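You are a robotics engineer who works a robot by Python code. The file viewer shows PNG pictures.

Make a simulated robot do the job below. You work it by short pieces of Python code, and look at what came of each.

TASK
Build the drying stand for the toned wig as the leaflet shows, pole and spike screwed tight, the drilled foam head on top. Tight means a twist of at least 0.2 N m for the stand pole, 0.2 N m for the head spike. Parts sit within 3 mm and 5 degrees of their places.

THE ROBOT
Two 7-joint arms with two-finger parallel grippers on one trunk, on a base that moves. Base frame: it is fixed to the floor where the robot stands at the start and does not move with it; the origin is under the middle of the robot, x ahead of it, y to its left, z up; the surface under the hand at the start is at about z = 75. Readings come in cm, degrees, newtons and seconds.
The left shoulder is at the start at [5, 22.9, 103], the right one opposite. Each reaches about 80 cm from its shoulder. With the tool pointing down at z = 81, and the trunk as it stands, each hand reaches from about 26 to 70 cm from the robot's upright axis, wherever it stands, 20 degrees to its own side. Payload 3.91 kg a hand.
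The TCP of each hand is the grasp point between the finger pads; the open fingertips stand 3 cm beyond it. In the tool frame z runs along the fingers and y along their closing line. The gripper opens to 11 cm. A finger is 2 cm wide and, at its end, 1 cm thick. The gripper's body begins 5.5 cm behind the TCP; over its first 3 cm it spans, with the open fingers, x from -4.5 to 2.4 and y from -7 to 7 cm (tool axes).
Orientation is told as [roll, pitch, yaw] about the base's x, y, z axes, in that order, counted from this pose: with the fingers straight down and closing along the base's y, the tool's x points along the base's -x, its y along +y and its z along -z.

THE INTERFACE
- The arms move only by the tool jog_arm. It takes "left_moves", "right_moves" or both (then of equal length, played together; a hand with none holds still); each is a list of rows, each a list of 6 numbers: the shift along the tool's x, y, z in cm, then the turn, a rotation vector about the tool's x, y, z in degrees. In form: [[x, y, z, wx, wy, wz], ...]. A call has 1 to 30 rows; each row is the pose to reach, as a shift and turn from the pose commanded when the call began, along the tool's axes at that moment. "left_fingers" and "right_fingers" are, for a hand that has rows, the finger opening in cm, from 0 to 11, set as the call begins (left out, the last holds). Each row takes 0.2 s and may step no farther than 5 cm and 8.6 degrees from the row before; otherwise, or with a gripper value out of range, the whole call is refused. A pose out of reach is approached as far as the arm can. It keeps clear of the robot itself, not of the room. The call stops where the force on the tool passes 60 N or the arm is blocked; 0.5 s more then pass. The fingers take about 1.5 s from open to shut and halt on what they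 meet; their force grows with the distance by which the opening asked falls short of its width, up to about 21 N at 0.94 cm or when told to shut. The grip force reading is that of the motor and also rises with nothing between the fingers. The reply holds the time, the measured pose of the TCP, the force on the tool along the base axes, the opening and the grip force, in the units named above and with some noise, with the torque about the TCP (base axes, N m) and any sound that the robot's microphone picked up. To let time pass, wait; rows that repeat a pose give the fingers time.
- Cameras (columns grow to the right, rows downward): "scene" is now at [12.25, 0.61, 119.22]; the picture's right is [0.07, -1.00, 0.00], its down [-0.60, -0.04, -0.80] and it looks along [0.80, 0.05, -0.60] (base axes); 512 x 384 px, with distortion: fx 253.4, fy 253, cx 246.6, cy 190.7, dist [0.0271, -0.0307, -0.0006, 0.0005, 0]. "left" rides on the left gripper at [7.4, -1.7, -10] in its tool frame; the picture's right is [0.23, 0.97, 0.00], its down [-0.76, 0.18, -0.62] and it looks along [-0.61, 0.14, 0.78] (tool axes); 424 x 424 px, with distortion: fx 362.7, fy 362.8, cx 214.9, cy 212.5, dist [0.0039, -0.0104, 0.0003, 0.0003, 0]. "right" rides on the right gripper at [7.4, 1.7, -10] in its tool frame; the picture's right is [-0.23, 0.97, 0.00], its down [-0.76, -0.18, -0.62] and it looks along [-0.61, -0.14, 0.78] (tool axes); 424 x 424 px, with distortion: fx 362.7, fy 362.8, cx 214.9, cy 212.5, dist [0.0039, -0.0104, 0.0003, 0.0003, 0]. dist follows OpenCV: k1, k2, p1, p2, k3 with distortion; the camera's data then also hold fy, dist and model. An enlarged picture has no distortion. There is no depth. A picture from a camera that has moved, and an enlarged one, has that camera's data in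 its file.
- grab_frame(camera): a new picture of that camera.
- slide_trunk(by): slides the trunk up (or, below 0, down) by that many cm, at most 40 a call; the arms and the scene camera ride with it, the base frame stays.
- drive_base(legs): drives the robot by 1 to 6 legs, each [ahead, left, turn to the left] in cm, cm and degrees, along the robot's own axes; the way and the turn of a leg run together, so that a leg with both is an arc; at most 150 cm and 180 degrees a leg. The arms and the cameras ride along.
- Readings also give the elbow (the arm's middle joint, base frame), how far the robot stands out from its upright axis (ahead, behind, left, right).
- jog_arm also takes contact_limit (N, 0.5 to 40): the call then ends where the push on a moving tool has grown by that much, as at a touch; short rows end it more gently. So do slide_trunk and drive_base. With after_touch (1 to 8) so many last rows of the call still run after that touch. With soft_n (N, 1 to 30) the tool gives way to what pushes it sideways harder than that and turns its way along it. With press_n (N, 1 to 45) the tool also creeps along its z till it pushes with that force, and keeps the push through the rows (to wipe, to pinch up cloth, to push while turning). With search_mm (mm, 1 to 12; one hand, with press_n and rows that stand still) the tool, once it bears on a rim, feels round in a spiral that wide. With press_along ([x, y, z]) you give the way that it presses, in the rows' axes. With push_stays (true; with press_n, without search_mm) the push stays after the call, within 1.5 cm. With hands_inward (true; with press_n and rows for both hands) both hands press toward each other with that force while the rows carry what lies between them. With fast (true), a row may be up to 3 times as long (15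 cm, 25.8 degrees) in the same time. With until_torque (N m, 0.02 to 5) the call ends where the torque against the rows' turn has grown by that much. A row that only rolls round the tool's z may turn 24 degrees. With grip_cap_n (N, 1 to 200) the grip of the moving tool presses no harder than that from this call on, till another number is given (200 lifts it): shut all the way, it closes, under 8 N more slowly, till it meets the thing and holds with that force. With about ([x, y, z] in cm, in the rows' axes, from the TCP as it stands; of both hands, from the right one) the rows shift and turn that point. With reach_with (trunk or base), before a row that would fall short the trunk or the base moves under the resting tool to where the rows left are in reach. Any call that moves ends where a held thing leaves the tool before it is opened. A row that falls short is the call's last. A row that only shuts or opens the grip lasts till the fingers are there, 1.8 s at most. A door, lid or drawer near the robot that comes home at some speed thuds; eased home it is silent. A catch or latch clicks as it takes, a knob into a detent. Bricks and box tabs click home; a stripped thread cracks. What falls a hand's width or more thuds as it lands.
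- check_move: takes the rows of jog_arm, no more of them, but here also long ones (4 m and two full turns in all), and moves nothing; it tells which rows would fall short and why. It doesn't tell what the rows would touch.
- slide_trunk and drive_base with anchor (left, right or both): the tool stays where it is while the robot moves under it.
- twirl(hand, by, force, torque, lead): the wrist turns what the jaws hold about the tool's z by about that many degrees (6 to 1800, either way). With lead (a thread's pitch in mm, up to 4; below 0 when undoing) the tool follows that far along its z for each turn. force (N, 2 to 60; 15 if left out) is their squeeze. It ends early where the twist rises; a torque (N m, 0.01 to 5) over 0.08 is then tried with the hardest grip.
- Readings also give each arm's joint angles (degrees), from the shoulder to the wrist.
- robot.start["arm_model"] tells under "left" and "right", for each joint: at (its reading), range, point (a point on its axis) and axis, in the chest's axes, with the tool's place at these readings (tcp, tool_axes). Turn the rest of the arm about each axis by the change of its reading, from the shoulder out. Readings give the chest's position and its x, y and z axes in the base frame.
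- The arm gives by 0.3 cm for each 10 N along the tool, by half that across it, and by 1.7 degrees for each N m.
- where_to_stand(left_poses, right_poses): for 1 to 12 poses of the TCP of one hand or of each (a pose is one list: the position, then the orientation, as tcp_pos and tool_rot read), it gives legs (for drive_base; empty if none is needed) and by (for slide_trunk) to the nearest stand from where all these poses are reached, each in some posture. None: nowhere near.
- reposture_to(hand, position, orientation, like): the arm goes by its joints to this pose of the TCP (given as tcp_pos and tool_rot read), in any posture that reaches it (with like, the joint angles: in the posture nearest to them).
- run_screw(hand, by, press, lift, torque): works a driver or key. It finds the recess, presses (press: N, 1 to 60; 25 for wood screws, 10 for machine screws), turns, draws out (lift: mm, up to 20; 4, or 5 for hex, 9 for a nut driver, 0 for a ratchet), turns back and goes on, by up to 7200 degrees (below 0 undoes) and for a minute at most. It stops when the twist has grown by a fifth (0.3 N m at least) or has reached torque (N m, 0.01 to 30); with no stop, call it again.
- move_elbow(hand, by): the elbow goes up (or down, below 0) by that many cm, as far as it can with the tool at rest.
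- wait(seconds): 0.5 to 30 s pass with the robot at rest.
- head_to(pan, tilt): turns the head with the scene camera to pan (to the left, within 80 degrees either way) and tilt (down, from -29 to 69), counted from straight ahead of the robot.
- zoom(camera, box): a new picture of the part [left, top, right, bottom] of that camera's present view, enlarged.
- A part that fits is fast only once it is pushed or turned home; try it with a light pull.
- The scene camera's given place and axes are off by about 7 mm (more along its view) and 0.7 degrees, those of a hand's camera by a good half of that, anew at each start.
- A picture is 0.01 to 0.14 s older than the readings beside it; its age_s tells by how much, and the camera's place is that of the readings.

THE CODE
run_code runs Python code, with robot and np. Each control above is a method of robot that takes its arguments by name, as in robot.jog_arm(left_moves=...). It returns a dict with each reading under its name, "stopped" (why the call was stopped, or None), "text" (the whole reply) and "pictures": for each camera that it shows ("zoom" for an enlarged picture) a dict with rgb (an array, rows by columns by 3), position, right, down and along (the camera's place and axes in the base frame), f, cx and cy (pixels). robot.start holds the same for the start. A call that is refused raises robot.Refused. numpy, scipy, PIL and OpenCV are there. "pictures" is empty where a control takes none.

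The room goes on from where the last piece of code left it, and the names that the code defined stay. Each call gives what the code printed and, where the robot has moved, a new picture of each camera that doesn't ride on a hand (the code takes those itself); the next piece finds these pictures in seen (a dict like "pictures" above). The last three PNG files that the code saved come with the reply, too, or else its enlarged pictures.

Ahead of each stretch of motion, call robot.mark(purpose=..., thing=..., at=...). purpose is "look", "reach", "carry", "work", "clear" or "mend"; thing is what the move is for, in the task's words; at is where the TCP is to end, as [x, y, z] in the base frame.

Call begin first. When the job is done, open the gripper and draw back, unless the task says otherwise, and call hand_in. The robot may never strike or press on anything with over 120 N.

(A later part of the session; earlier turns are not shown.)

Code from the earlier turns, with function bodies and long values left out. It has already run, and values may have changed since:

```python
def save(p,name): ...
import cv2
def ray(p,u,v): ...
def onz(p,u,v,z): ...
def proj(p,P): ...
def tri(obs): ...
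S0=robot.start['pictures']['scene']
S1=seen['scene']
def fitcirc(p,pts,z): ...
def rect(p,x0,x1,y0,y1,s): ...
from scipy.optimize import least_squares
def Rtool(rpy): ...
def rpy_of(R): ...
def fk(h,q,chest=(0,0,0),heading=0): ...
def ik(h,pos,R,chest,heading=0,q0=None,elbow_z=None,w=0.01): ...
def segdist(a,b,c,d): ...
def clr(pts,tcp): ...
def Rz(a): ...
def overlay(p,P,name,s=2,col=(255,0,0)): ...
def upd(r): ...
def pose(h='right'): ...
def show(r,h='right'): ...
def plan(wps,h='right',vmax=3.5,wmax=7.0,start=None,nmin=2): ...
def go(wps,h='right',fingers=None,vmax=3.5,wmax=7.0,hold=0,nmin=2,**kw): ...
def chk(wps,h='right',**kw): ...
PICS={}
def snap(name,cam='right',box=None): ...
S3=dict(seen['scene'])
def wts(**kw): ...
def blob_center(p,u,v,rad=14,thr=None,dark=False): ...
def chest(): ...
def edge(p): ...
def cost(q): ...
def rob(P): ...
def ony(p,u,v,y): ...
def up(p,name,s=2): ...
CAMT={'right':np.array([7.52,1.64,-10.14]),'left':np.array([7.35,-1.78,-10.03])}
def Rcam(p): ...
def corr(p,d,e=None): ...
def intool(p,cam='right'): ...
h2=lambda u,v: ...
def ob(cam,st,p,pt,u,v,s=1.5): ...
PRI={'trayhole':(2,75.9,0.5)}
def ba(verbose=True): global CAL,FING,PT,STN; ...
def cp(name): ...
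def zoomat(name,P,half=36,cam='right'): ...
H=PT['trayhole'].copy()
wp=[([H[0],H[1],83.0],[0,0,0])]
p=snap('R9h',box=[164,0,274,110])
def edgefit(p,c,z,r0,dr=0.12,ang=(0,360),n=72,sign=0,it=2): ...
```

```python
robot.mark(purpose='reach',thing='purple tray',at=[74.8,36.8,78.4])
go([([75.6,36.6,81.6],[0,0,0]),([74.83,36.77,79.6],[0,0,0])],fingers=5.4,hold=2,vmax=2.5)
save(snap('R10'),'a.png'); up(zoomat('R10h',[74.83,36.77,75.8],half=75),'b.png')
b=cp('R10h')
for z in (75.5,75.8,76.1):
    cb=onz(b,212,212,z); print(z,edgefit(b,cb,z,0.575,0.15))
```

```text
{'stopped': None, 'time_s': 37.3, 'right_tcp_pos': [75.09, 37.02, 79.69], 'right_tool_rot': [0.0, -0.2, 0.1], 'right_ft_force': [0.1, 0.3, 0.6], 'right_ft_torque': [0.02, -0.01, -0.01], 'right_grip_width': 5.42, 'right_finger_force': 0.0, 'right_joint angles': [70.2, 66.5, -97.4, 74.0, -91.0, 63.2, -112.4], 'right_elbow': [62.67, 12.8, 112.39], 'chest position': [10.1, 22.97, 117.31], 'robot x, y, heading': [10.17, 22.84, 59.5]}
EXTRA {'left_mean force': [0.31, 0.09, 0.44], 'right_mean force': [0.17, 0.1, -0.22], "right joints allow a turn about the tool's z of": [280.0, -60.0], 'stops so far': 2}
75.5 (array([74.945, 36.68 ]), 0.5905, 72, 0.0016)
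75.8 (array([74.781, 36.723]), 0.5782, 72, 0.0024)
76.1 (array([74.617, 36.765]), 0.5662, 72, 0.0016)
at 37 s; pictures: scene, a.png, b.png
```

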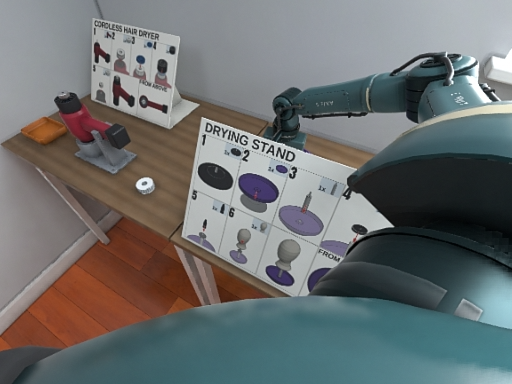

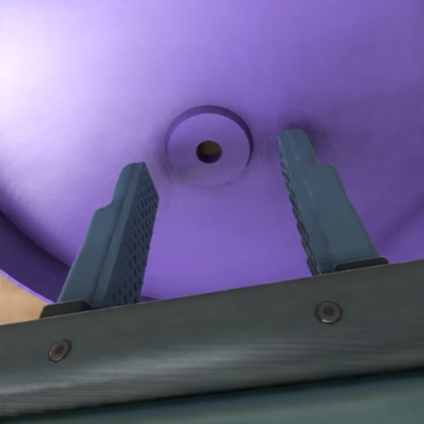

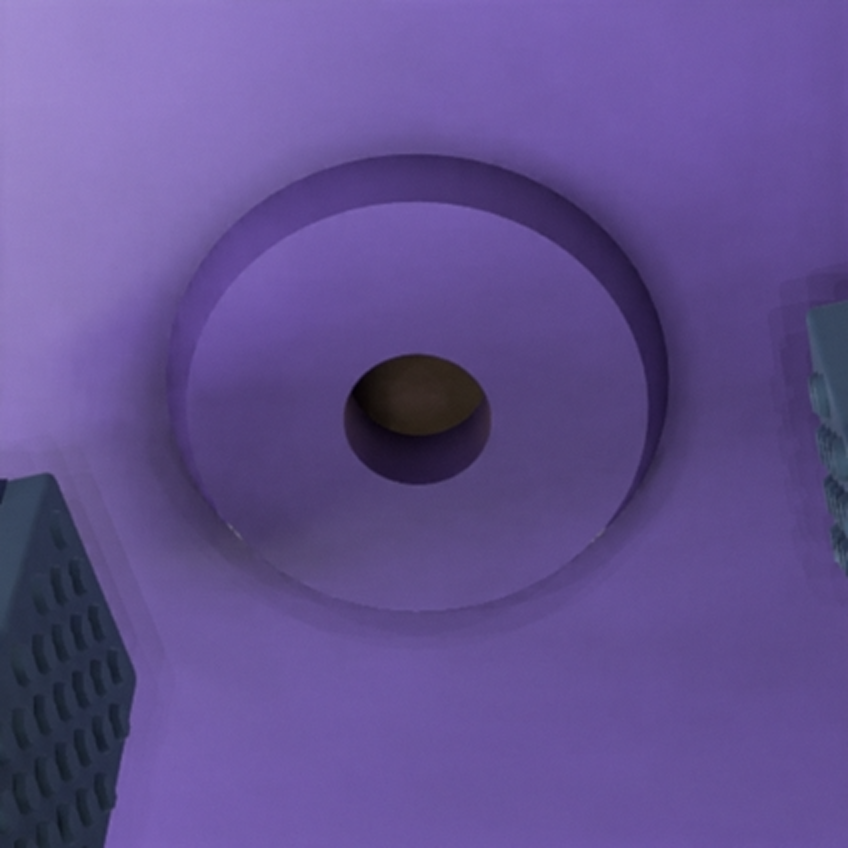

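```python
def ct(name): 
    p=PICS[name]; return corr(intool(p),CAL['right'])
def circ_in_tool(name,uv,r,zs,dr=0.15,**kw):
    b=ct(name); out=[]
    for z in zs:
        c,rr,n_,res=edgefit(b,onz(b,uv[0],uv[1],z),z,r,dr,**kw); out.append((c[0],c[1],z,rr,n_,res))
    out=np.array(out); o=np.argsort(out[:,3])
    k=np.polyfit(out[:,3],out[:,:3],1); return k[0]*r+k[1],out
hT,o=circ_in_tool('R10h',(209,209),0.575,[3.5,3.8,4.1]); print(hT); print(o)
rows=[[hT[0]*0.6,hT[1]*0.6,0.3,0,0,0],[hT[0],hT[1],0.6,0,0,0]]+[[hT[0],hT[1],0.6+0.15*k,0,0,0] for k in range(1,9)]
r=robot.jog_arm(right_moves=[[float(x) for x in w] for w in rows],contact_limit=2.5); show(r)
up(zoomat('R11h',[74.83,36.77,75.8],half=100),'b.png')
```

```text
[ 0.262 -0.198  3.94 ]
[[ 0.5   -0.135  3.5    0.557 72.     0.002]
 [ 0.338 -0.178  3.8    0.569 72.     0.002]
 [ 0.175 -0.221  4.1    0.582 72.     0.002]]
{'stopped': "stopped in row 9 (right hand): the force on the tool changed by as much as was asked; the commanded pose now lies on the row's line, as far along as the tool got", 'time_s': 39.6, 'right_tcp_pos': [74.62, 36.9, 78.36], 'right_tool_rot': [-0.1, -0.3, -0.4], 'right_ft_force': [-0.1, -0.5, -0.2], 'right_ft_torque': [0.0, -0.01, 0.01], 'right_grip_width': 5.42, 'right_finger_force': 0.1, 'right_joint angles': [68.6, 65.8, -97.7, 73.4, -91.1, 61.4, -111.7], 'right_elbow': [62.9, 13.17, 111.73], 'chest position': [10.1, 22.97, 117.3], 'robot x, y, heading': [10.17, 22.84, 59.5]}
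EXTRA {"right joints allow a turn about the tool's z of": [280.0, -60.0], 'stops so far': 2, 'stopped in row 9 (right hand)': "the force on the tool changed by as much as was asked; the commanded pose now lies on the row's line, as far along as the tool got"}
at 40 s; pictures: scene, b.png
```

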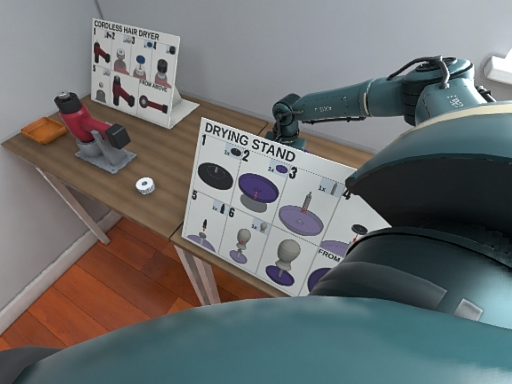

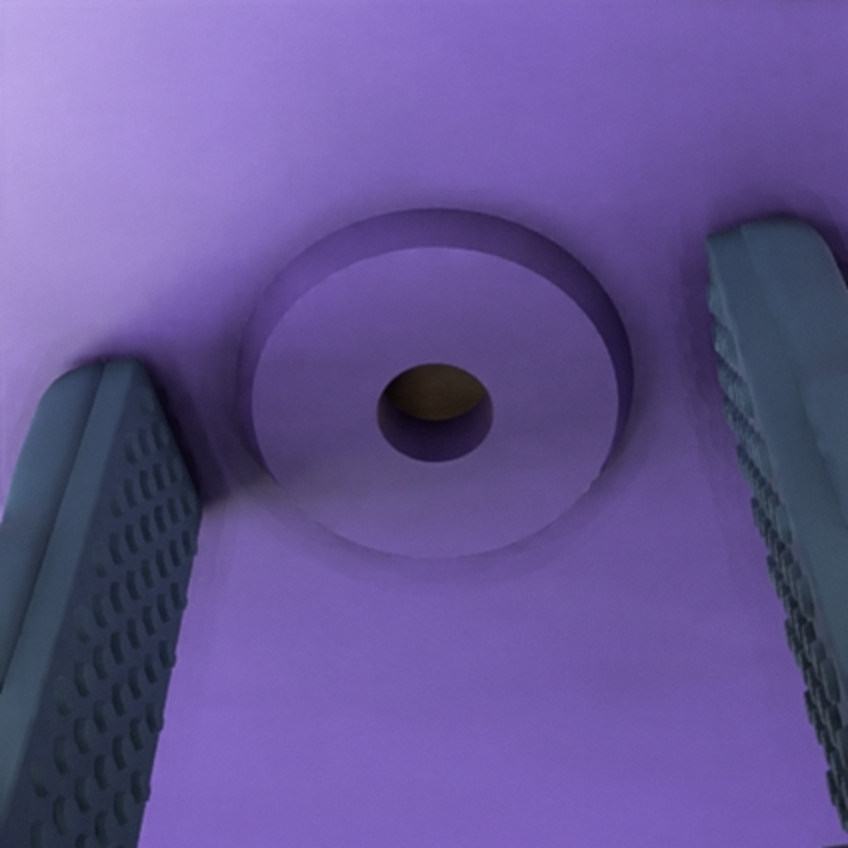

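```python
hT,o=circ_in_tool('R11h',h2(435,412),0.575,[2.2,2.5,2.8]); print(hT)
r=robot.jog_arm(right_moves=[[float(hT[0]),0,0.04,0,0,0]]*3,right_fingers=0,grip_cap_n=14); show(r)
zoomat('R12h',[74.83,36.77,75.8],half=100); hT,o=circ_in_tool('R12h',(212,212),0.575,[2.2,2.5,2.8],dr=0.25); print(hT)
up(PICS['R12h'],'a.png')
```

```text
[-0.118 -0.058  2.638]
{'stopped': None, 'time_s': 40.8, 'right_tcp_pos': [74.77, 36.72, 78.44], 'right_tool_rot': [-0.1, -0.3, -0.4], 'right_ft_force': [-0.1, -0.4, 3.1], 'right_ft_torque': [0.01, -0.01, -0.02], 'right_grip_width': 3.77, 'right_finger_force': 12.6, 'right_joint angles': [68.5, 65.6, -97.6, 72.9, -90.9, 61.4, -112.1], 'right_elbow': [62.71, 12.99, 111.9], 'chest position': [10.08, 22.96, 117.31], 'robot x, y, heading': [10.17, 22.84, 59.5]}
EXTRA {'left_mean force': [-0.14, -0.16, 0.2], 'right_mean force': [-0.29, -0.42, 2.38], "right joints allow a turn about the tool's z of": [280.0, -60.0], 'stops so far': 2}
[0.034 0.004 2.621]
at 41 s; pictures: scene, a.png
```

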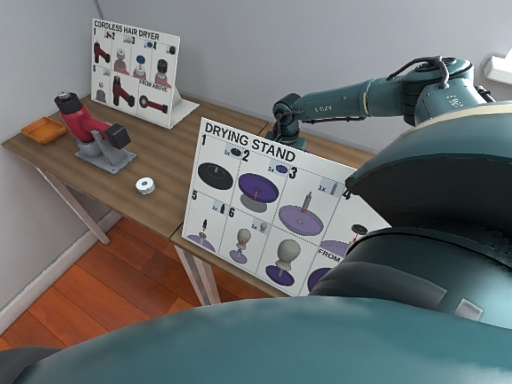

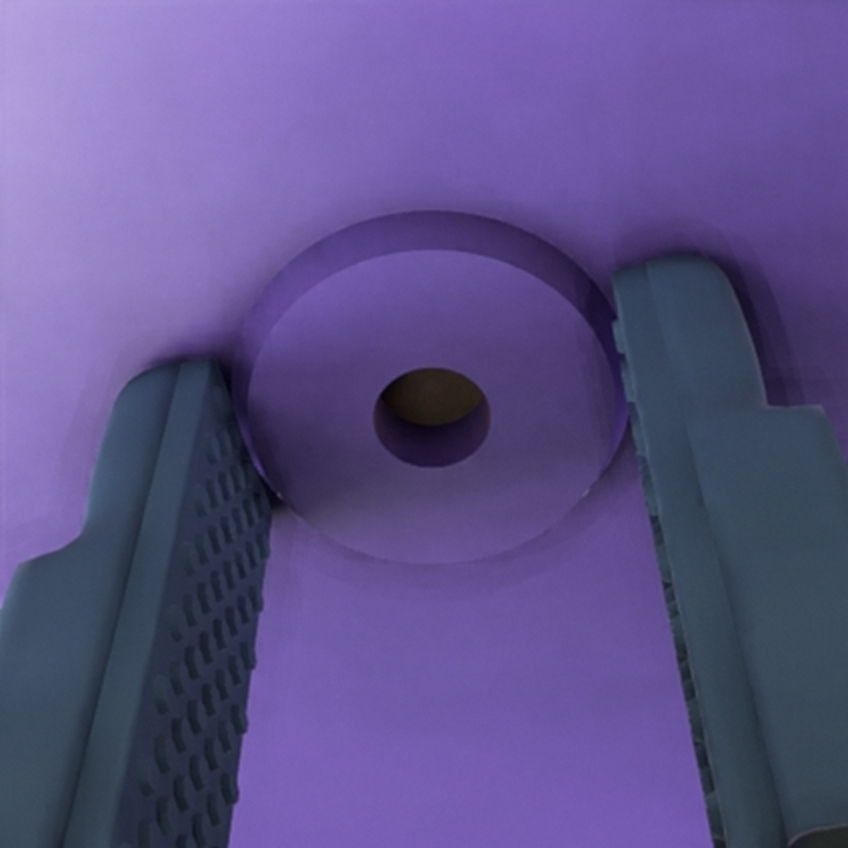

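```python
robot.mark(purpose='carry',thing='purple tray',at=[69.9,0,81.2])
r=robot.jog_arm(right_moves=[[0,0,-z,0,0,0] for z in (0.15,0.45,0.9,1.3,1.5,1.5,1.5)]); show(r)
p=snap('R13h',box=[118,62,318,262]); b=ct('R13h'); u,v=proj(b,[0.03,0,2.62])[0]
hT,o=circ_in_tool('R13h',(u,v),0.575,[2.4,2.7,3.0],dr=0.25); print(hT)
up(PICS['R13h'],'a.png'); save(snap('R13'),'b.png')
```

```text
{'stopped': None, 'time_s': 42.4, 'right_tcp_pos': [74.77, 36.77, 79.83], 'right_tool_rot': [-0.1, -0.3, -0.4], 'right_ft_force': [0.0, -0.4, -1.6], 'right_ft_torque': [0.0, -0.04, 0.0], 'right_grip_width': 3.77, 'right_finger_force': 12.3, 'right_joint angles': [70.0, 67.1, -97.0, 75.1, -91.4, 63.3, -111.4], 'right_elbow': [62.95, 12.74, 111.99], 'chest position': [10.12, 22.98, 117.31], 'robot x, y, heading': [10.17, 22.84, 59.5]}
EXTRA {'left_mean force': [-0.14, -0.17, 0.23], 'right_mean force': [-0.12, -0.13, -1.36], "right joints allow a turn about the tool's z of": [280.0, -60.0], 'stops so far': 2}
[ 0.021 -0.     2.639]
at 42 s; pictures: scene, a.png, b.png
```

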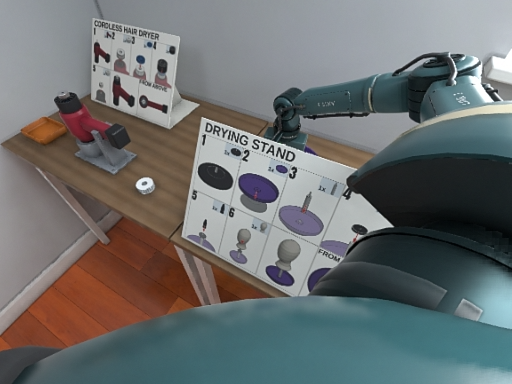

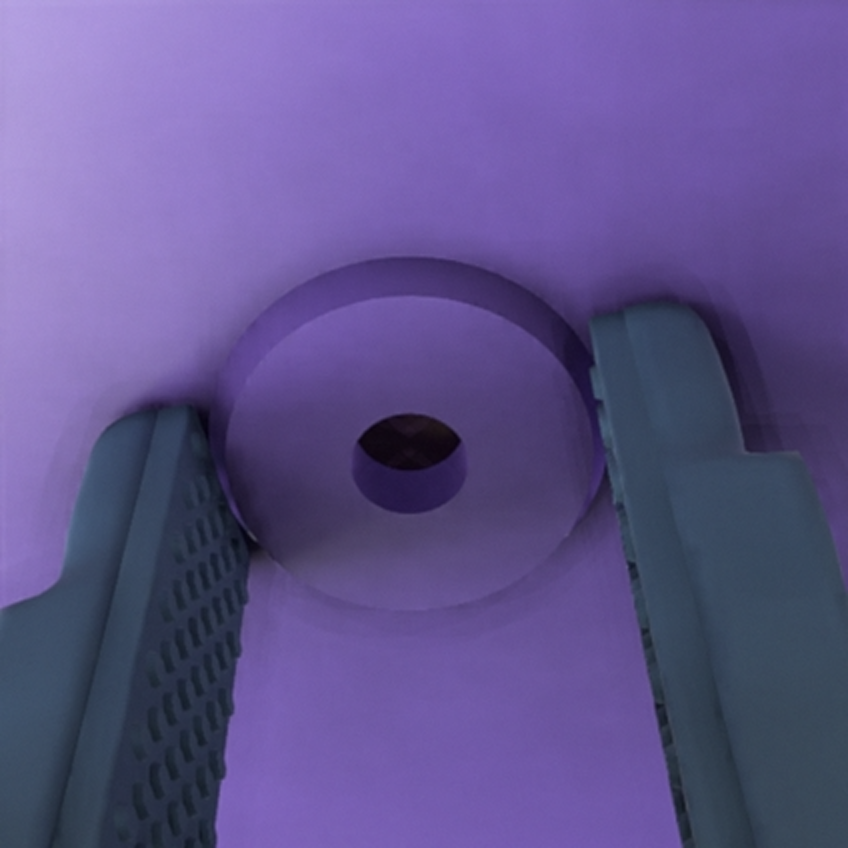

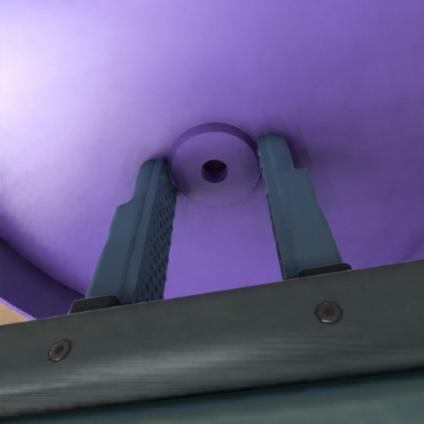

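```python
S=PT['stud']; print(S)
wp=[([74.6,34.5,83.2],[0,0,0]),([73,20,85.3],[0,0,0]),([S[0],S[1],84.8],[0,0,0])]
chk(wp,vmax=2.6)
go(wp,vmax=2.6,hold=2)
p=snap('R14h',box=[164,120,264,220]); b=ct('R14h'); u,v=proj(b,[0.03,0,2.62])[0]
hT,o=circ_in_tool('R14h',(u,v),0.575,[2.4,2.7,3.0],dr=0.25); print(hT, p['position']-pose()[1]@CAMT['right'])
up(PICS['R14h'],'a.png'); save(snap('R14'),'b.png')
```

```text
[69.903 -0.047 80.122]
18 every row is in reach
{'stopped': None, 'time_s': 46.4, 'right_tcp_pos': [70.04, -0.05, 84.91], 'right_tool_rot': [-0.1, 0.2, 0.1], 'right_ft_force': [-0.4, -0.5, -1.2], 'right_ft_torque': [0.01, 0.02, 0.02], 'right_grip_width': 3.77, 'right_finger_force': 12.4, 'right_joint angles': [70.0, 121.9, -110.1, 97.7, -82.8, 52.3, -149.3], 'right_elbow': [48.5, -10.42, 121.96], 'chest position': [10.17, 23.01, 117.65], 'robot x, y, heading': [10.17, 22.84, 59.5]}
EXTRA {'left_mean force': [0.08, -0.18, -0.26], 'right_mean force': [-0.45, 0.19, -2.18], "right joints allow a turn about the tool's z of": [360.0, -20.0], 'stops so far': 2}
[0.063 0.013 2.568] [70.167 -0.025 84.887]
at 46 s; pictures: scene, a.png, b.png
```

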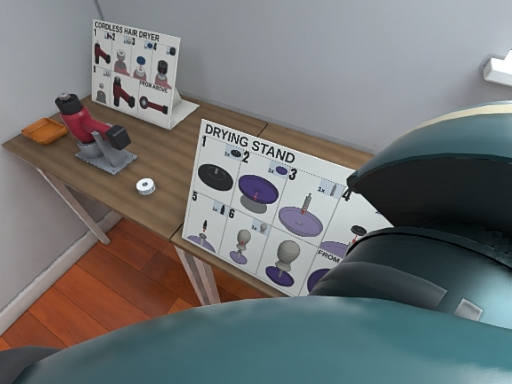

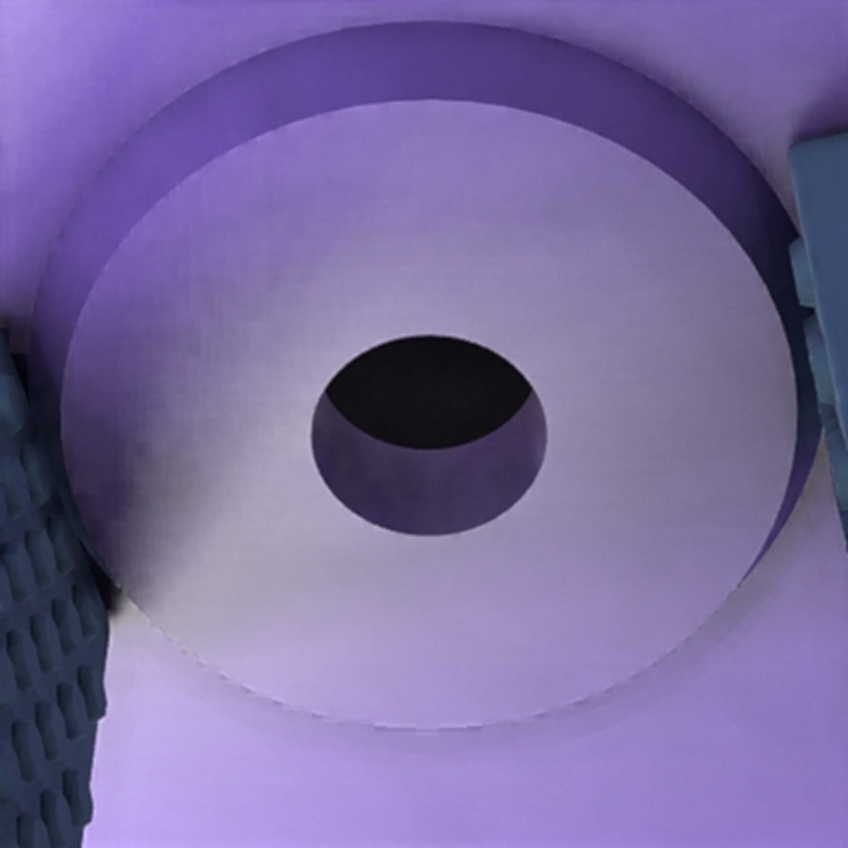

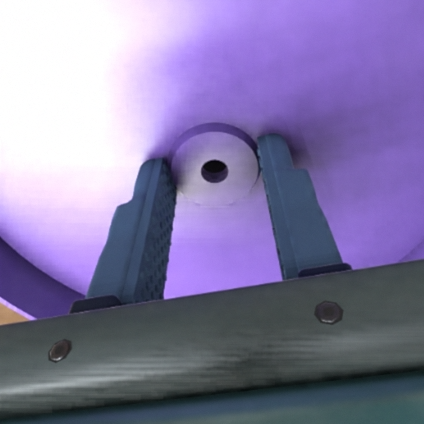

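```python
r=robot.jog_arm(right_moves=[[0.13,0,z,0,0,0] for z in (0.3,0.6,0.85,1.05,1.2,1.2)],contact_limit=2.0); show(r)
p=snap('R15h',box=[178,135,250,207]); print(p['position']-pose()[1]@CAMT['right'])
up(PICS['R15h'],'a.png')
```

```text
{'stopped': None, 'time_s': 47.8, 'right_tcp_pos': [69.93, -0.2, 83.52], 'right_tool_rot': [-0.2, 0.3, 0.1], 'right_ft_force': [0.0, -1.5, -2.2], 'right_ft_torque': [0.0, 0.01, 0.0], 'right_grip_width': 3.77, 'right_finger_force': 12.4, 'right_joint angles': [69.4, 121.4, -111.0, 97.5, -82.5, 50.9, -149.4], 'right_elbow': [48.73, -10.27, 121.33], 'chest position': [10.21, 22.95, 117.04], 'robot x, y, heading': [10.17, 22.84, 59.5]}
EXTRA {"right joints allow a turn about the tool's z of": [360.0, -20.0], 'stops so far': 2}
[69.82  -0.102 83.587]
at 48 s; pictures: scene, a.png
```

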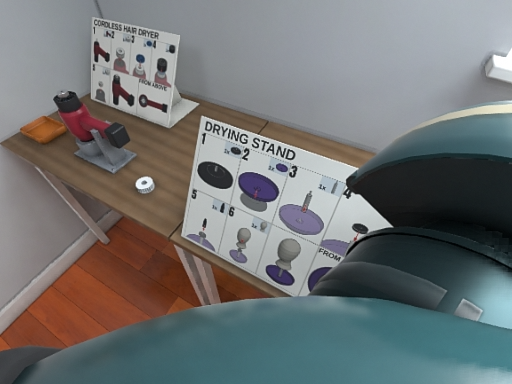

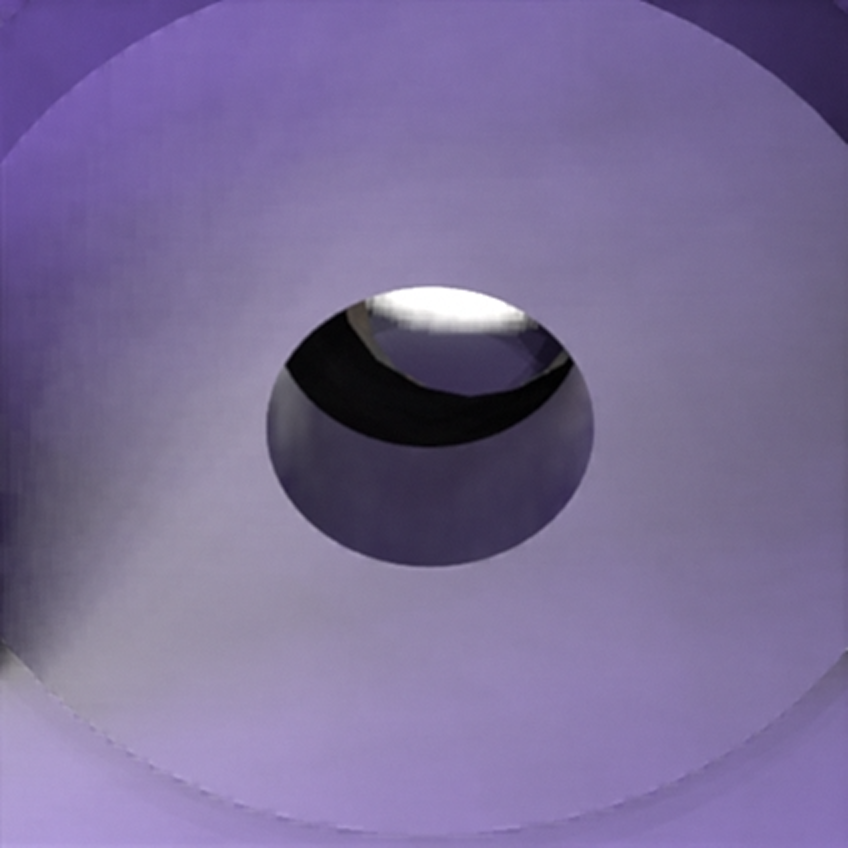

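```python
rows=[[-0.02,0.14,0,0,0,0]]+[[-0.02,0.14,z,0,0,0] for z in (0.15,0.35,0.6,0.9,1.2,1.5,1.8,2.0,2.2,2.4,2.6,2.8)]
r=robot.jog_arm(right_moves=rows,contact_limit=4.0); show(r)
p=snap('R16h',box=[154,100,274,220]); print(p['position']-pose()[1]@CAMT['right'])
up(PICS['R16h'],'a.png')
```

```text
{'stopped': "stopped in row 13 (right hand): the force on the tool changed by as much as was asked; the commanded pose now lies on the row's line, as far along as the tool got", 'time_s': 51.0, 'right_tcp_pos': [70.02, 0.04, 81.08], 'right_tool_rot': [-0.1, 0.2, 0.1], 'right_ft_force': [0.2, -0.5, -0.3], 'right_ft_torque': [0.02, -0.01, 0.03], 'right_grip_width': 3.77, 'right_finger_force': 12.6, 'right_joint angles': [69.8, 118.1, -115.3, 95.2, -82.0, 46.7, -149.0], 'right_elbow': [50.18, -9.5, 120.72], 'chest position': [10.19, 22.95, 117.04], 'robot x, y, heading': [10.17, 22.84, 59.5]}
EXTRA {"right joints allow a turn about the tool's z of": [360.0, -20.0], 'stops so far': 2, 'stopped in row 13 (right hand)': "the force on the tool changed by as much as was asked; the commanded pose now lies on the row's line, as far along as the tool got"}
[69.967  0.065 81.187]
at 51 s; pictures: scene, a.png
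```

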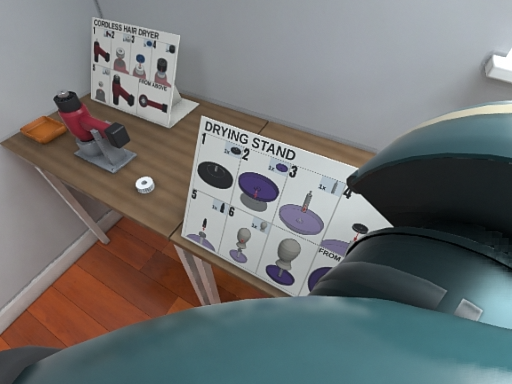

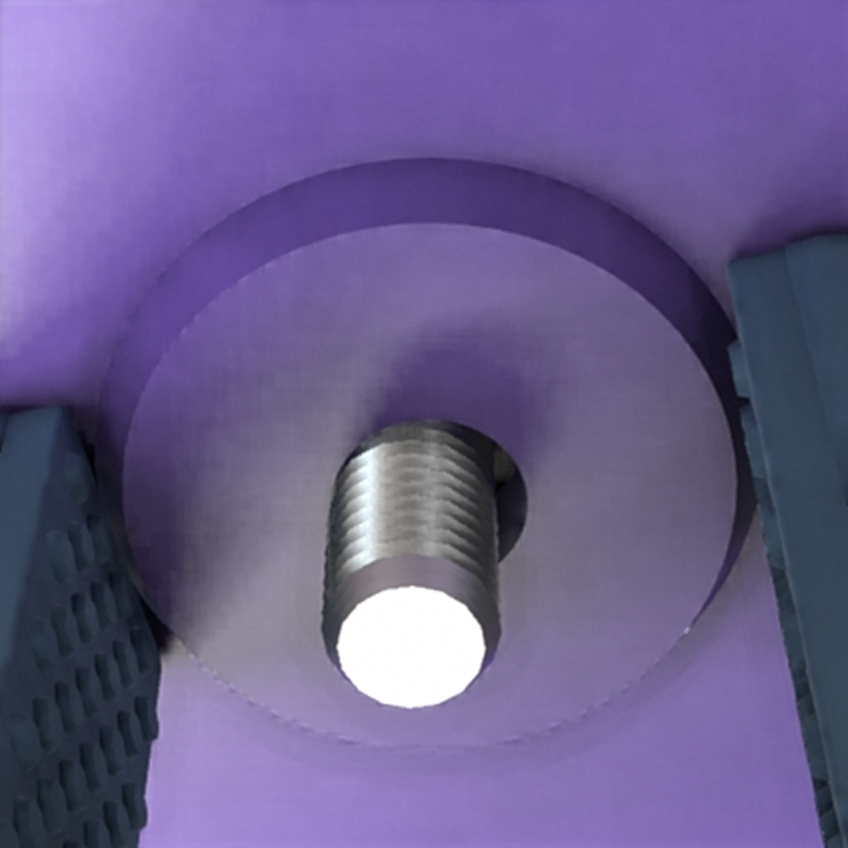

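```python
robot.mark(purpose='clear',thing='purple tray',at=[68.5,-1,97])
rows=[[0,0,0,0,0,0]]*2+plan([([69.9,0,86],[0,0,0]),([68.5,-1,97],[0,0,0])])
r=robot.jog_arm(right_moves=rows+[rows[-1]],right_fingers=5.6,grip_cap_n=200); show(r)
save(snap('R17'),'a.png'); up(zoomat('R17s',PT['stud'],half=45),'b.png')
c=blob_center(PICS['R17s'],*proj(cp('R17s'),PT['stud'])[0],rad=60); print(c,onz(cp('R17s'),c[0],c[1],PT['stud'][2]))
```

```text
{'stopped': None, 'time_s': 53.4, 'right_tcp_pos': [68.11, -1.01, 97.31], 'right_tool_rot': [-0.1, 0.1, 0.1], 'right_ft_force': [-0.4, -0.6, 0.7], 'right_ft_torque': [0.02, 0.0, -0.03], 'right_grip_width': 5.57, 'right_finger_force': 0.1, 'right_joint angles': [63.9, 136.4, -88.2, 107.0, -76.1, 69.2, -152.4], 'right_elbow': [42.16, -12.3, 126.26], 'chest position': [10.1, 22.99, 117.14], 'robot x, y, heading': [10.17, 22.84, 59.5]}
EXTRA {"right joints allow a turn about the tool's z of": [360.0, -20.0], 'stops so far': 2}
(np.float64(212.7639751552795), np.float64(209.00155279503105), 1932) [69.861 -0.028 80.122]
at 53 s; pictures: scene, a.png, b.png
```

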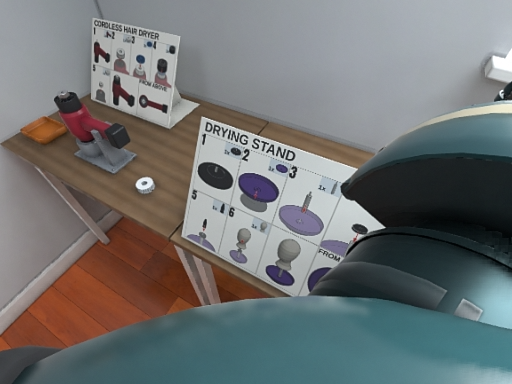

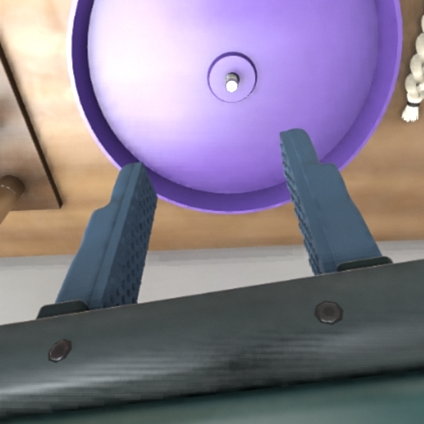

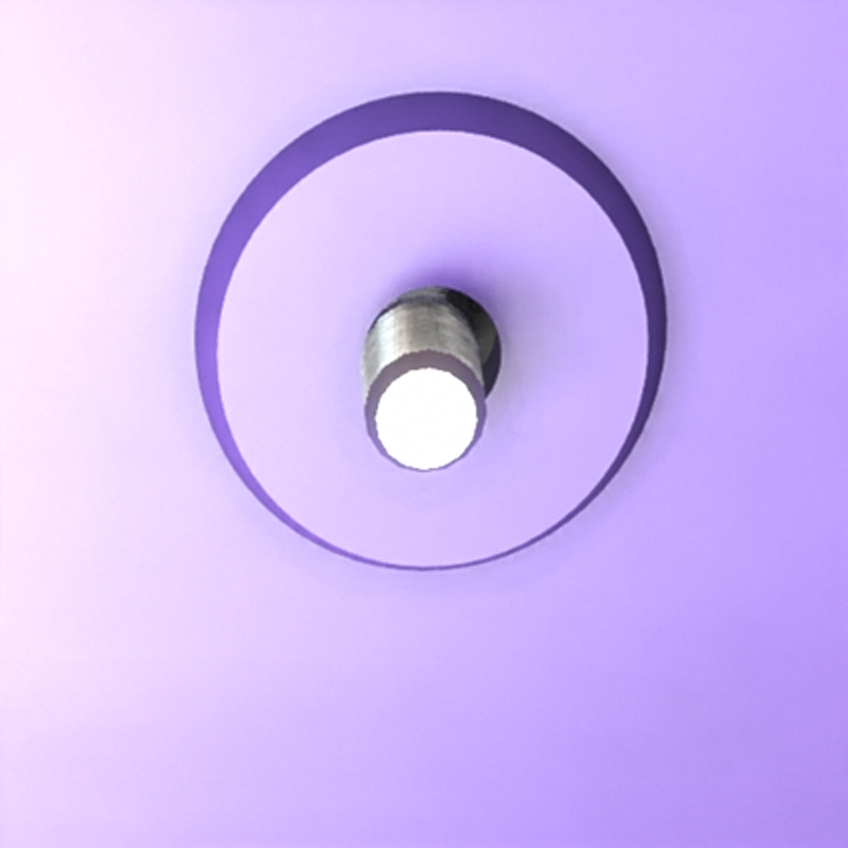

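```python
robot.mark(purpose='reach',thing='stand pole',at=[76.1,-24.4,87])
r=robot.drive_base(legs=[[0,0,-37.5]],anchor='right'); show(r)
ch,hd=chest(); d=Rz(-hd)@(np.array([9.1,7.5,0])-np.array([ch[0],ch[1],0])); print(hd,d)
if r['stopped'] is None:
    r=robot.drive_base(legs=[[float(d[0]),float(d[1]),0]]); show(r); print(r['left_tcp_pos'],edge(r['chest position']))
save(snap('R18'),'a.png')
```

```text
{'stopped': None, 'time_s': 59.0, 'right_tcp_pos': [68.56, -0.1, 97.16], 'right_tool_rot': [0.1, 0.1, 0.8], 'right_ft_force': [-0.2, 0.3, 0.1], 'right_ft_torque': [-0.02, 0.02, -0.05], 'right_grip_width': 5.57, 'right_finger_force': 0.0, 'right_joint angles': [65.1, 70.9, -60.2, 92.1, -97.6, 96.4, -139.5], 'right_elbow': [45.17, -18.14, 113.11], 'chest position': [10.1, 22.99, 117.18], 'robot x, y, heading': [10.26, 22.81, 22.8]}
EXTRA {'stops so far': 2}
22.767509166222002 [ -6.917 -13.896   0.   ]
{'stopped': None, 'time_s': 61.1, 'right_tcp_pos': [67.9, -15.21, 97.24], 'right_tool_rot': [0.2, 0.1, 1.1], 'right_ft_force': [0.4, 0.4, -1.4], 'right_ft_torque': [0.0, 0.01, 0.03], 'right_grip_width': 5.57, 'right_finger_force': 0.0, 'right_joint angles': [65.1, 70.9, -60.2, 92.1, -97.6, 96.3, -139.5], 'right_elbow': [44.12, -33.51, 113.21], 'chest position': [9.21, 7.71, 117.15], 'robot x, y, heading': [9.03, 7.39, 23.0]}
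EXTRA {'stops so far': 2}
[19.69, 47.71, 105.06] 25.569689999999994
at 61 s; pictures: scene, a.png
```

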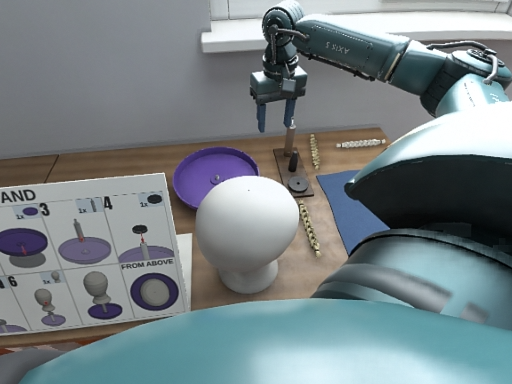

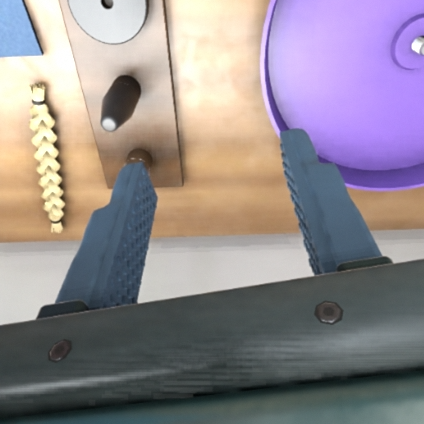

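```python
S18=dict(seen['scene'])
cs=lambda p:corr(p,CAL['scene'])
for z in (105,108):
    pass
print(tri([(cs(S0),280,65),(cs(S1),276.5,80),(cs(S3),*h2(889,181)),(cs(S18),203,53)]))
print(tri([(cs(S0),281,53),(cs(S1),277,70),(cs(S3),*h2(897,160)),(cs(S18),201,40)]))
up(snap('S18w','scene',[190,0,390,150]),'a.png')
up(zoomat('R18k',[69.35,-23.2,80],half=50),'b.png')
print(onz(cs(S1),400,93,105),onz(cs(S1),500,103,105))
```

```text
(array([ 88.524,  -3.098, 105.486]), [0.13504027733677337, 0.048375196938745424, 0.16829598192868378, 0.22267870736483672])
(array([ 88.859,  -3.009, 108.156]), [0.349603826375406, 0.1119252019755358, 0.44451006200650484, 0.03281591757579376])
[ 83.17  -37.827 105.   ] [ 79.769 -63.761 105.   ]
at 61 s; pictures: a.png, b.png
```

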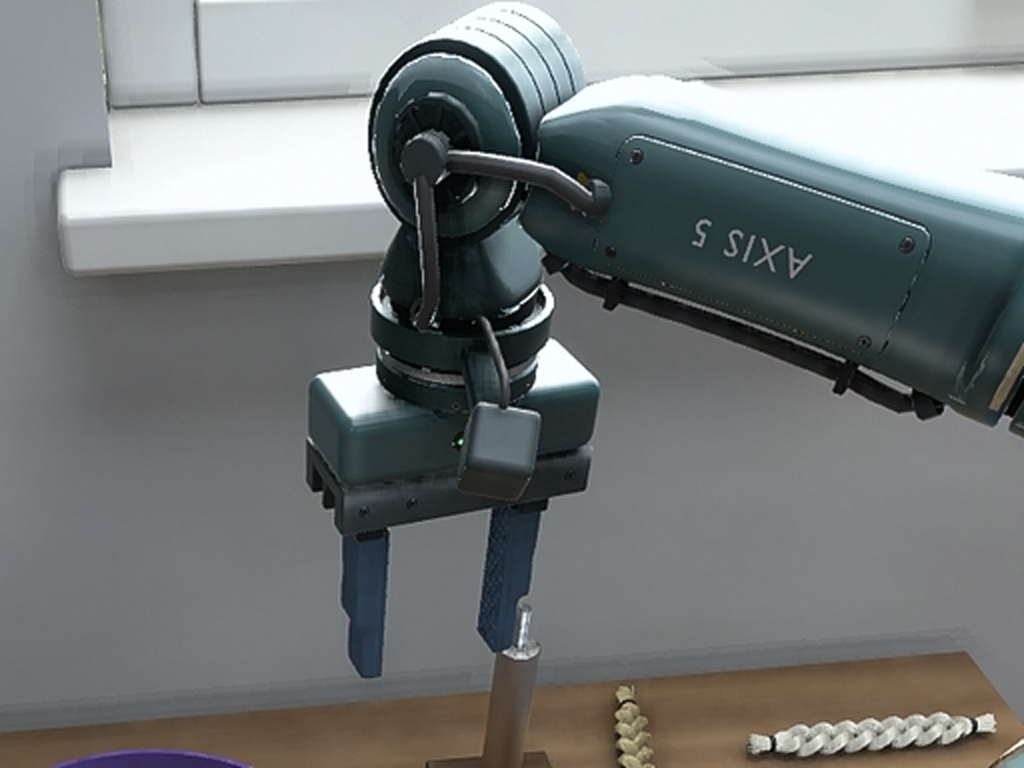

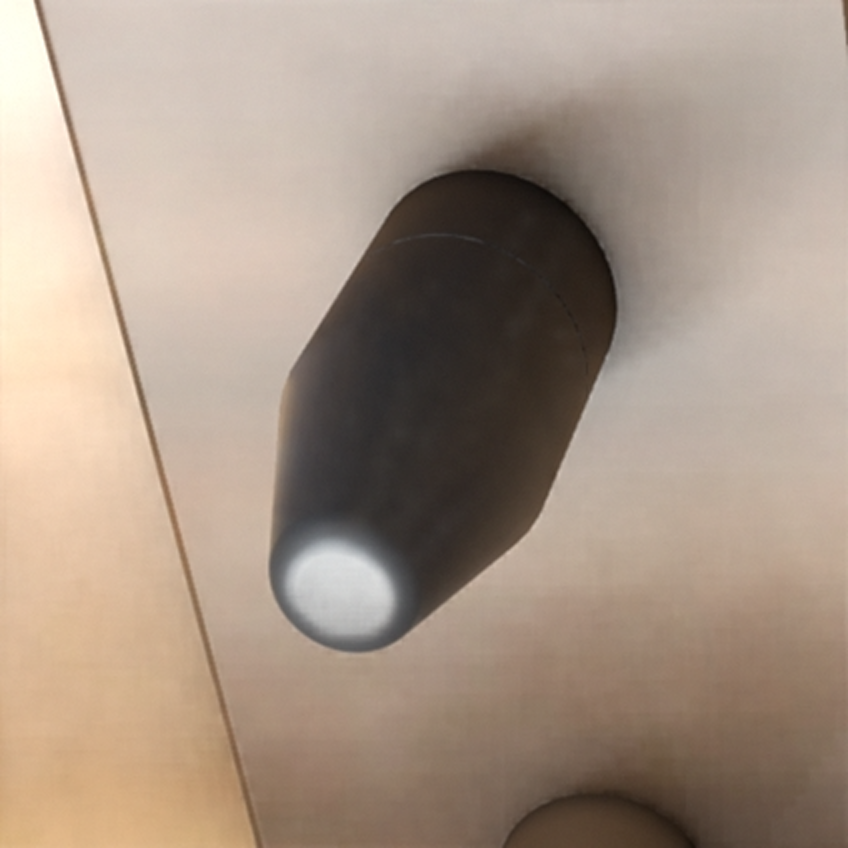

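```python
ob('right','r18',PICS['R18k'],'spike',*h2(341,587),2)
wp=[([74.6,-23,95.5],[0,0,0]),([76.15,-24.42,91.0],[0,0,0])]
chk(wp)
go(wp,hold=1)
save(snap('R19'),'a.png'); up(zoomat('R19p',[76.15,-24.42,87.6],half=70),'b.png')
```

```text
7 every row is in reach
{'stopped': None, 'time_s': 62.9, 'right_tcp_pos': [75.98, -24.41, 90.91], 'right_tool_rot': [0.1, -0.2, 0.2], 'right_ft_force': [0.7, 0.3, -0.1], 'right_ft_torque': [0.0, -0.02, -0.02], 'right_grip_width': 5.57, 'right_finger_force': 0.0, 'right_joint angles': [63.9, 63.3, -61.4, 58.7, -102.3, 88.0, -164.5], 'right_elbow': [46.34, -30.84, 111.26], 'chest position': [9.21, 7.69, 117.15], 'robot x, y, heading': [9.02, 7.35, 23.0]}
EXTRA {"right joints allow a turn about the tool's z of": [340.0, 0.0], 'stops so far': 2}
at 63 s; pictures: scene, a.png, b.png
```

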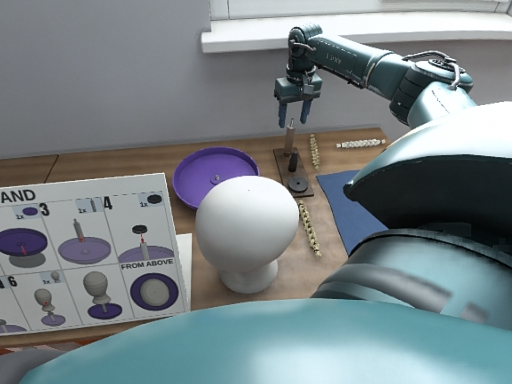

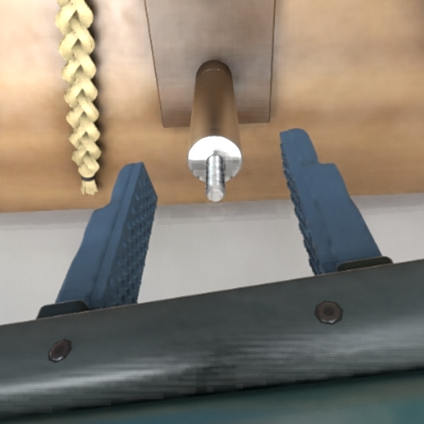

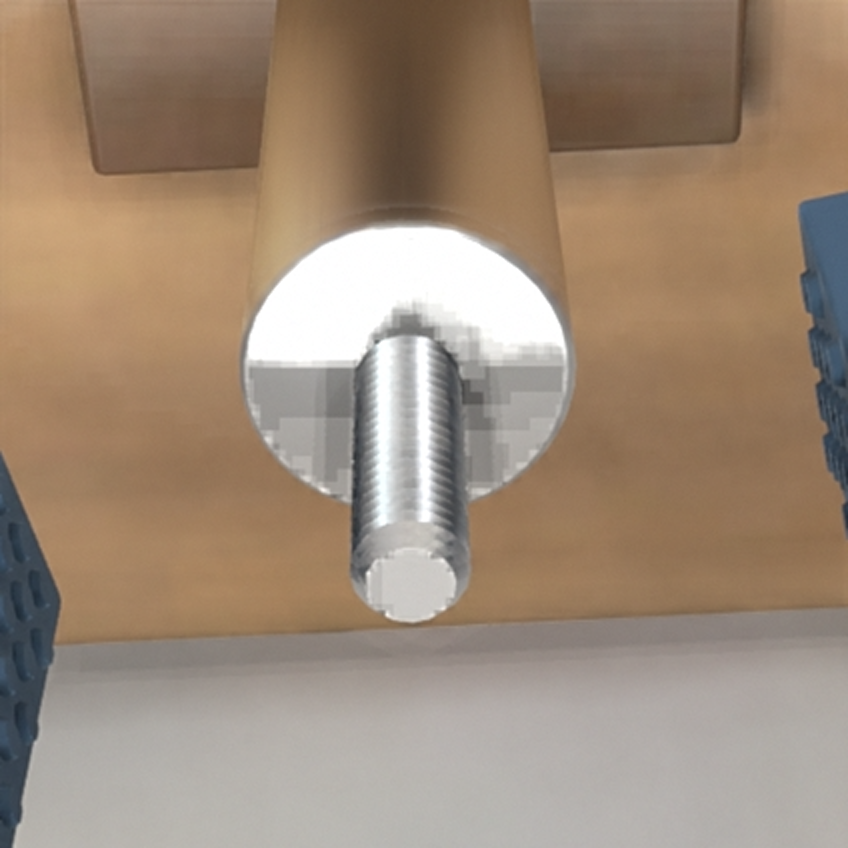

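```python
ob('right','r19',PICS['R19p'],'poletip',*h2(411,585),1); ob('right','r19',PICS['R19p'],'polesh',*h2(408,367),1.5)
ob('right','r17',PICS['R17s'],'stud',212.8,209,1)
ba()
up(snap('R19b',box=[177,40,249,112]),'a.png')
b=cp('R19p'); z=PT['polesh'][2]
print(np.linalg.norm(onz(b,*h2(241,367),z)-onz(b,*h2(576,367),z)), np.linalg.norm(onz(b,*h2(351,575),89.5)-onz(b,*h2(470,575),89.5)))
up(snap('S19p','scene',[250,100,340,200]),'b.png')
```

```text
cost 16.099358192450378 n 215
right [ 0.125 -0.239 -0.347 -0.033 -0.014  0.101] [0.037 0.048 0.101 0.127 0.122 0.097]
left [ 0.181 -0.292 -0.019  0.162  0.044  0.13 ] [0.202 0.21  0.232 0.181 0.17  0.237]
scene [ 0.06  -0.316 -0.121  0.255 -0.253  0.114] [0.204 0.24  0.225 0.187 0.161 0.172]
disc [ 62.596 -22.081  77.266] [0.093 0.076 0.186]
dot [ 43.474  -1.155 102.79 ] [0.14  0.111 0.227]
polesh [ 76.035 -24.471  87.109] [0.147 0.07  0.224]
poletip [ 76.16  -24.482  89.649] [0.157 0.071 0.204]
spike [ 69.368 -23.309  83.112] [0.126 0.091 0.218]
stud [69.896 -0.063 80.011] [0.086 0.047 0.164]
trayhole [79.723 35.441 75.914] [0.184 0.077 0.42 ]
fing [-0.013  0.089 -0.002]
big [] [ 0.167 -0.493 -0.043  0.769  0.016  0.107  0.1   -2.261  0.107 -0.056
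  0.134  1.052 -0.404  0.232]
stn {'r2': array([-0.02, -0.08, -0.03])}
2.44272426169813 0.7716007913192899
at 63 s; pictures: a.png, b.png
```

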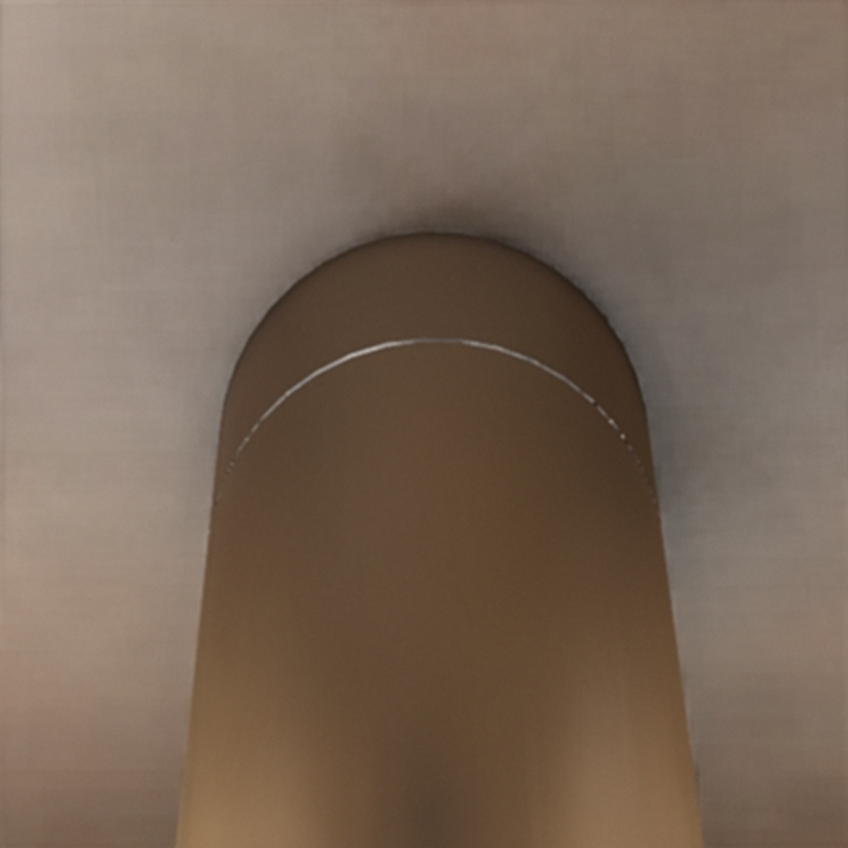

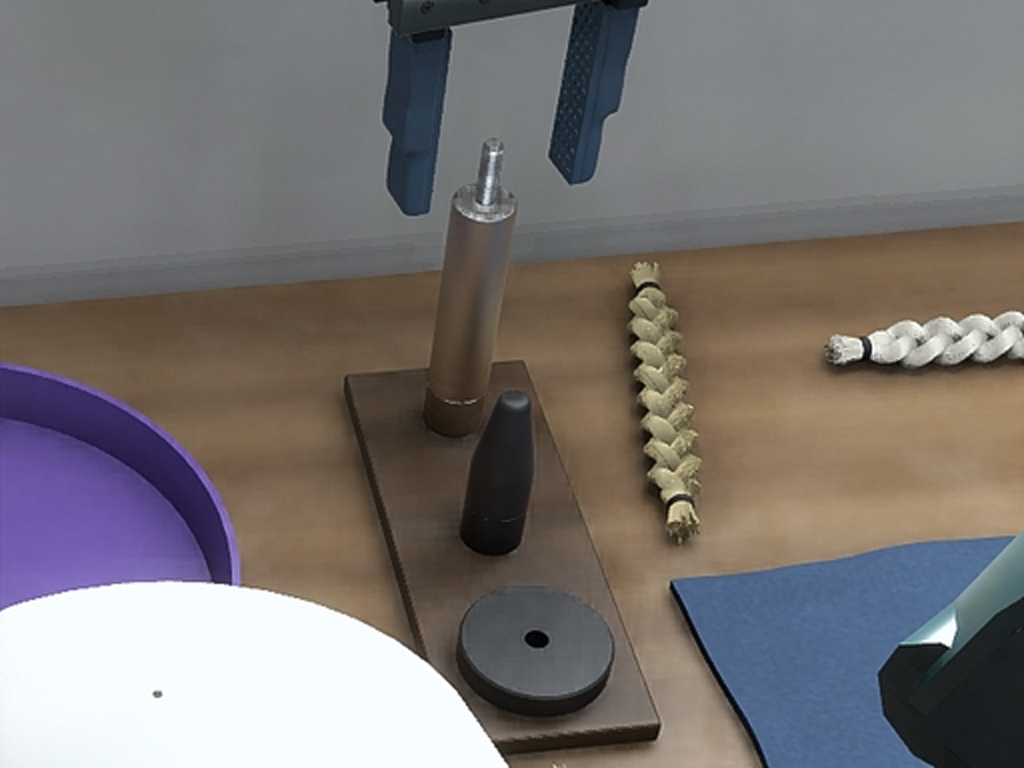

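```python
b=cp('R19b')
for z in (75.8,76.2,76.6):
    c0=onz(b,*h2(432,233),z)[:2]+np.array([1.23,-0.2]); print(z,edgefit(b,c0,z,1.24,0.15,ang=(100,240),n=50,sign=1))
bt=ct('R19b')
for z in (14.4,14.8,15.2):
    c0=onz(bt,*h2(432,233),z)[:2]+np.array([-1.23,-0.25]); print(z,edgefit(bt,c0,z,1.24,0.15,ang=(-60,80),n=50,sign=1))
bt=ct('R19p')
for z in (3.6,3.9,4.2):
    print(z,onz(bt,*h2(408,367),z),np.linalg.norm(onz(bt,*h2(241,367),z)-onz(bt,*h2(576,367),z)))
s=cp('S19p')
print('bottom near edge',onz(s,*h2(452,436),76.2),'rack corners',[onz(s,*h2(u,v),76.2) for u,v in [(345,376),(524,361),(660,724)]])
print(tri([(s,*h2(345,376)),(cp('R19p'),*h2(741,140))]),tri([(s,*h2(524,361)),(cp('R19p'),*h2(95,175))]))
```

```text
75.8 (array([ 76.188, -24.609]), 1.2573, 50, 0.0013)
76.2 (array([ 76.058, -24.578]), 1.2378, 50, 0.0012)
76.6 (array([ 75.927, -24.547]), 1.2172, 50, 0.0011)
14.4 (array([-0.029, -0.037]), 1.2273, 50, 0.0013)
14.8 (array([-0.157, -0.067]), 1.2469, 50, 0.0011)
15.2 (array([-0.285, -0.098]), 1.2666, 50, 0.0012)
3.6 [0.038 0.031 3.6  ] 2.4183164369071135
3.9 [-0.132 -0.008  3.9  ] 2.470649060662352
4.2 [-0.302 -0.048  4.2  ] 2.5229816844175903
bottom near edge [ 74.982 -24.039  76.2  ] rack corners [array([ 79.93 , -21.118,  76.2  ]), array([ 78.535, -28.937,  76.2  ]), array([ 58.161, -25.206,  76.2  ])]
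(array([ 80.18 , -21.256,  75.945]), [0.025002390296776617, 0.025002390296786685]) (array([ 78.822, -29.109,  75.928]), [0.000111273621100812, 0.00011127362109411526])
at 63 s; pictures: none, as the robot has not moved
```

```python
robot.mark(purpose='reach',thing='stand pole',at=[76.2,-24.5,85.2])
rows=[[-0.1,-0.03,0.8,0,0,0],[-0.2,-0.05,2.3,0,0,0],[-0.2,-0.05,3.9,0,0,0],[-0.2,-0.05,5.1,0,0,0],[-0.2,-0.05,5.7,0,0,0]]
r=robot.jog_arm(right_moves=rows,right_fingers=4.2); show(r)
up(snap('R20',box=[134,60,294,220]),'a.png')
bt=ct('R20')
for z in (8.9,9.2,9.5):
    print(z,edgefit(bt,(0,0),z,1.25,0.3,ang=(-60,80),n=50,sign=1))
```

```text
{'stopped': None, 'time_s': 64.4, 'right_tcp_pos': [76.27, -24.52, 85.27], 'right_tool_rot': [0.1, -0.2, 0.1], 'right_ft_force': [0.4, 0.0, 0.3], 'right_ft_torque': [-0.03, 0.01, -0.01], 'right_grip_width': 4.15, 'right_finger_force': 0.1, 'right_joint angles': [59.2, 59.8, -62.4, 52.9, -102.2, 81.1, -166.8], 'right_elbow': [46.93, -29.45, 108.93], 'chest position': [9.21, 7.69, 117.15], 'robot x, y, heading': [9.02, 7.35, 23.0]}
EXTRA {"right joints allow a turn about the tool's z of": [340.0, 0.0], 'stops so far': 2}
8.9 (array([0.21, 0.03]), 1.2332, 50, 0.0024)
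9.2 (array([0.09 , 0.002]), 1.2527, 50, 0.0023)
9.5 (array([-0.03 , -0.026]), 1.2712, 50, 0.0023)
at 64 s; pictures: scene, a.png
```

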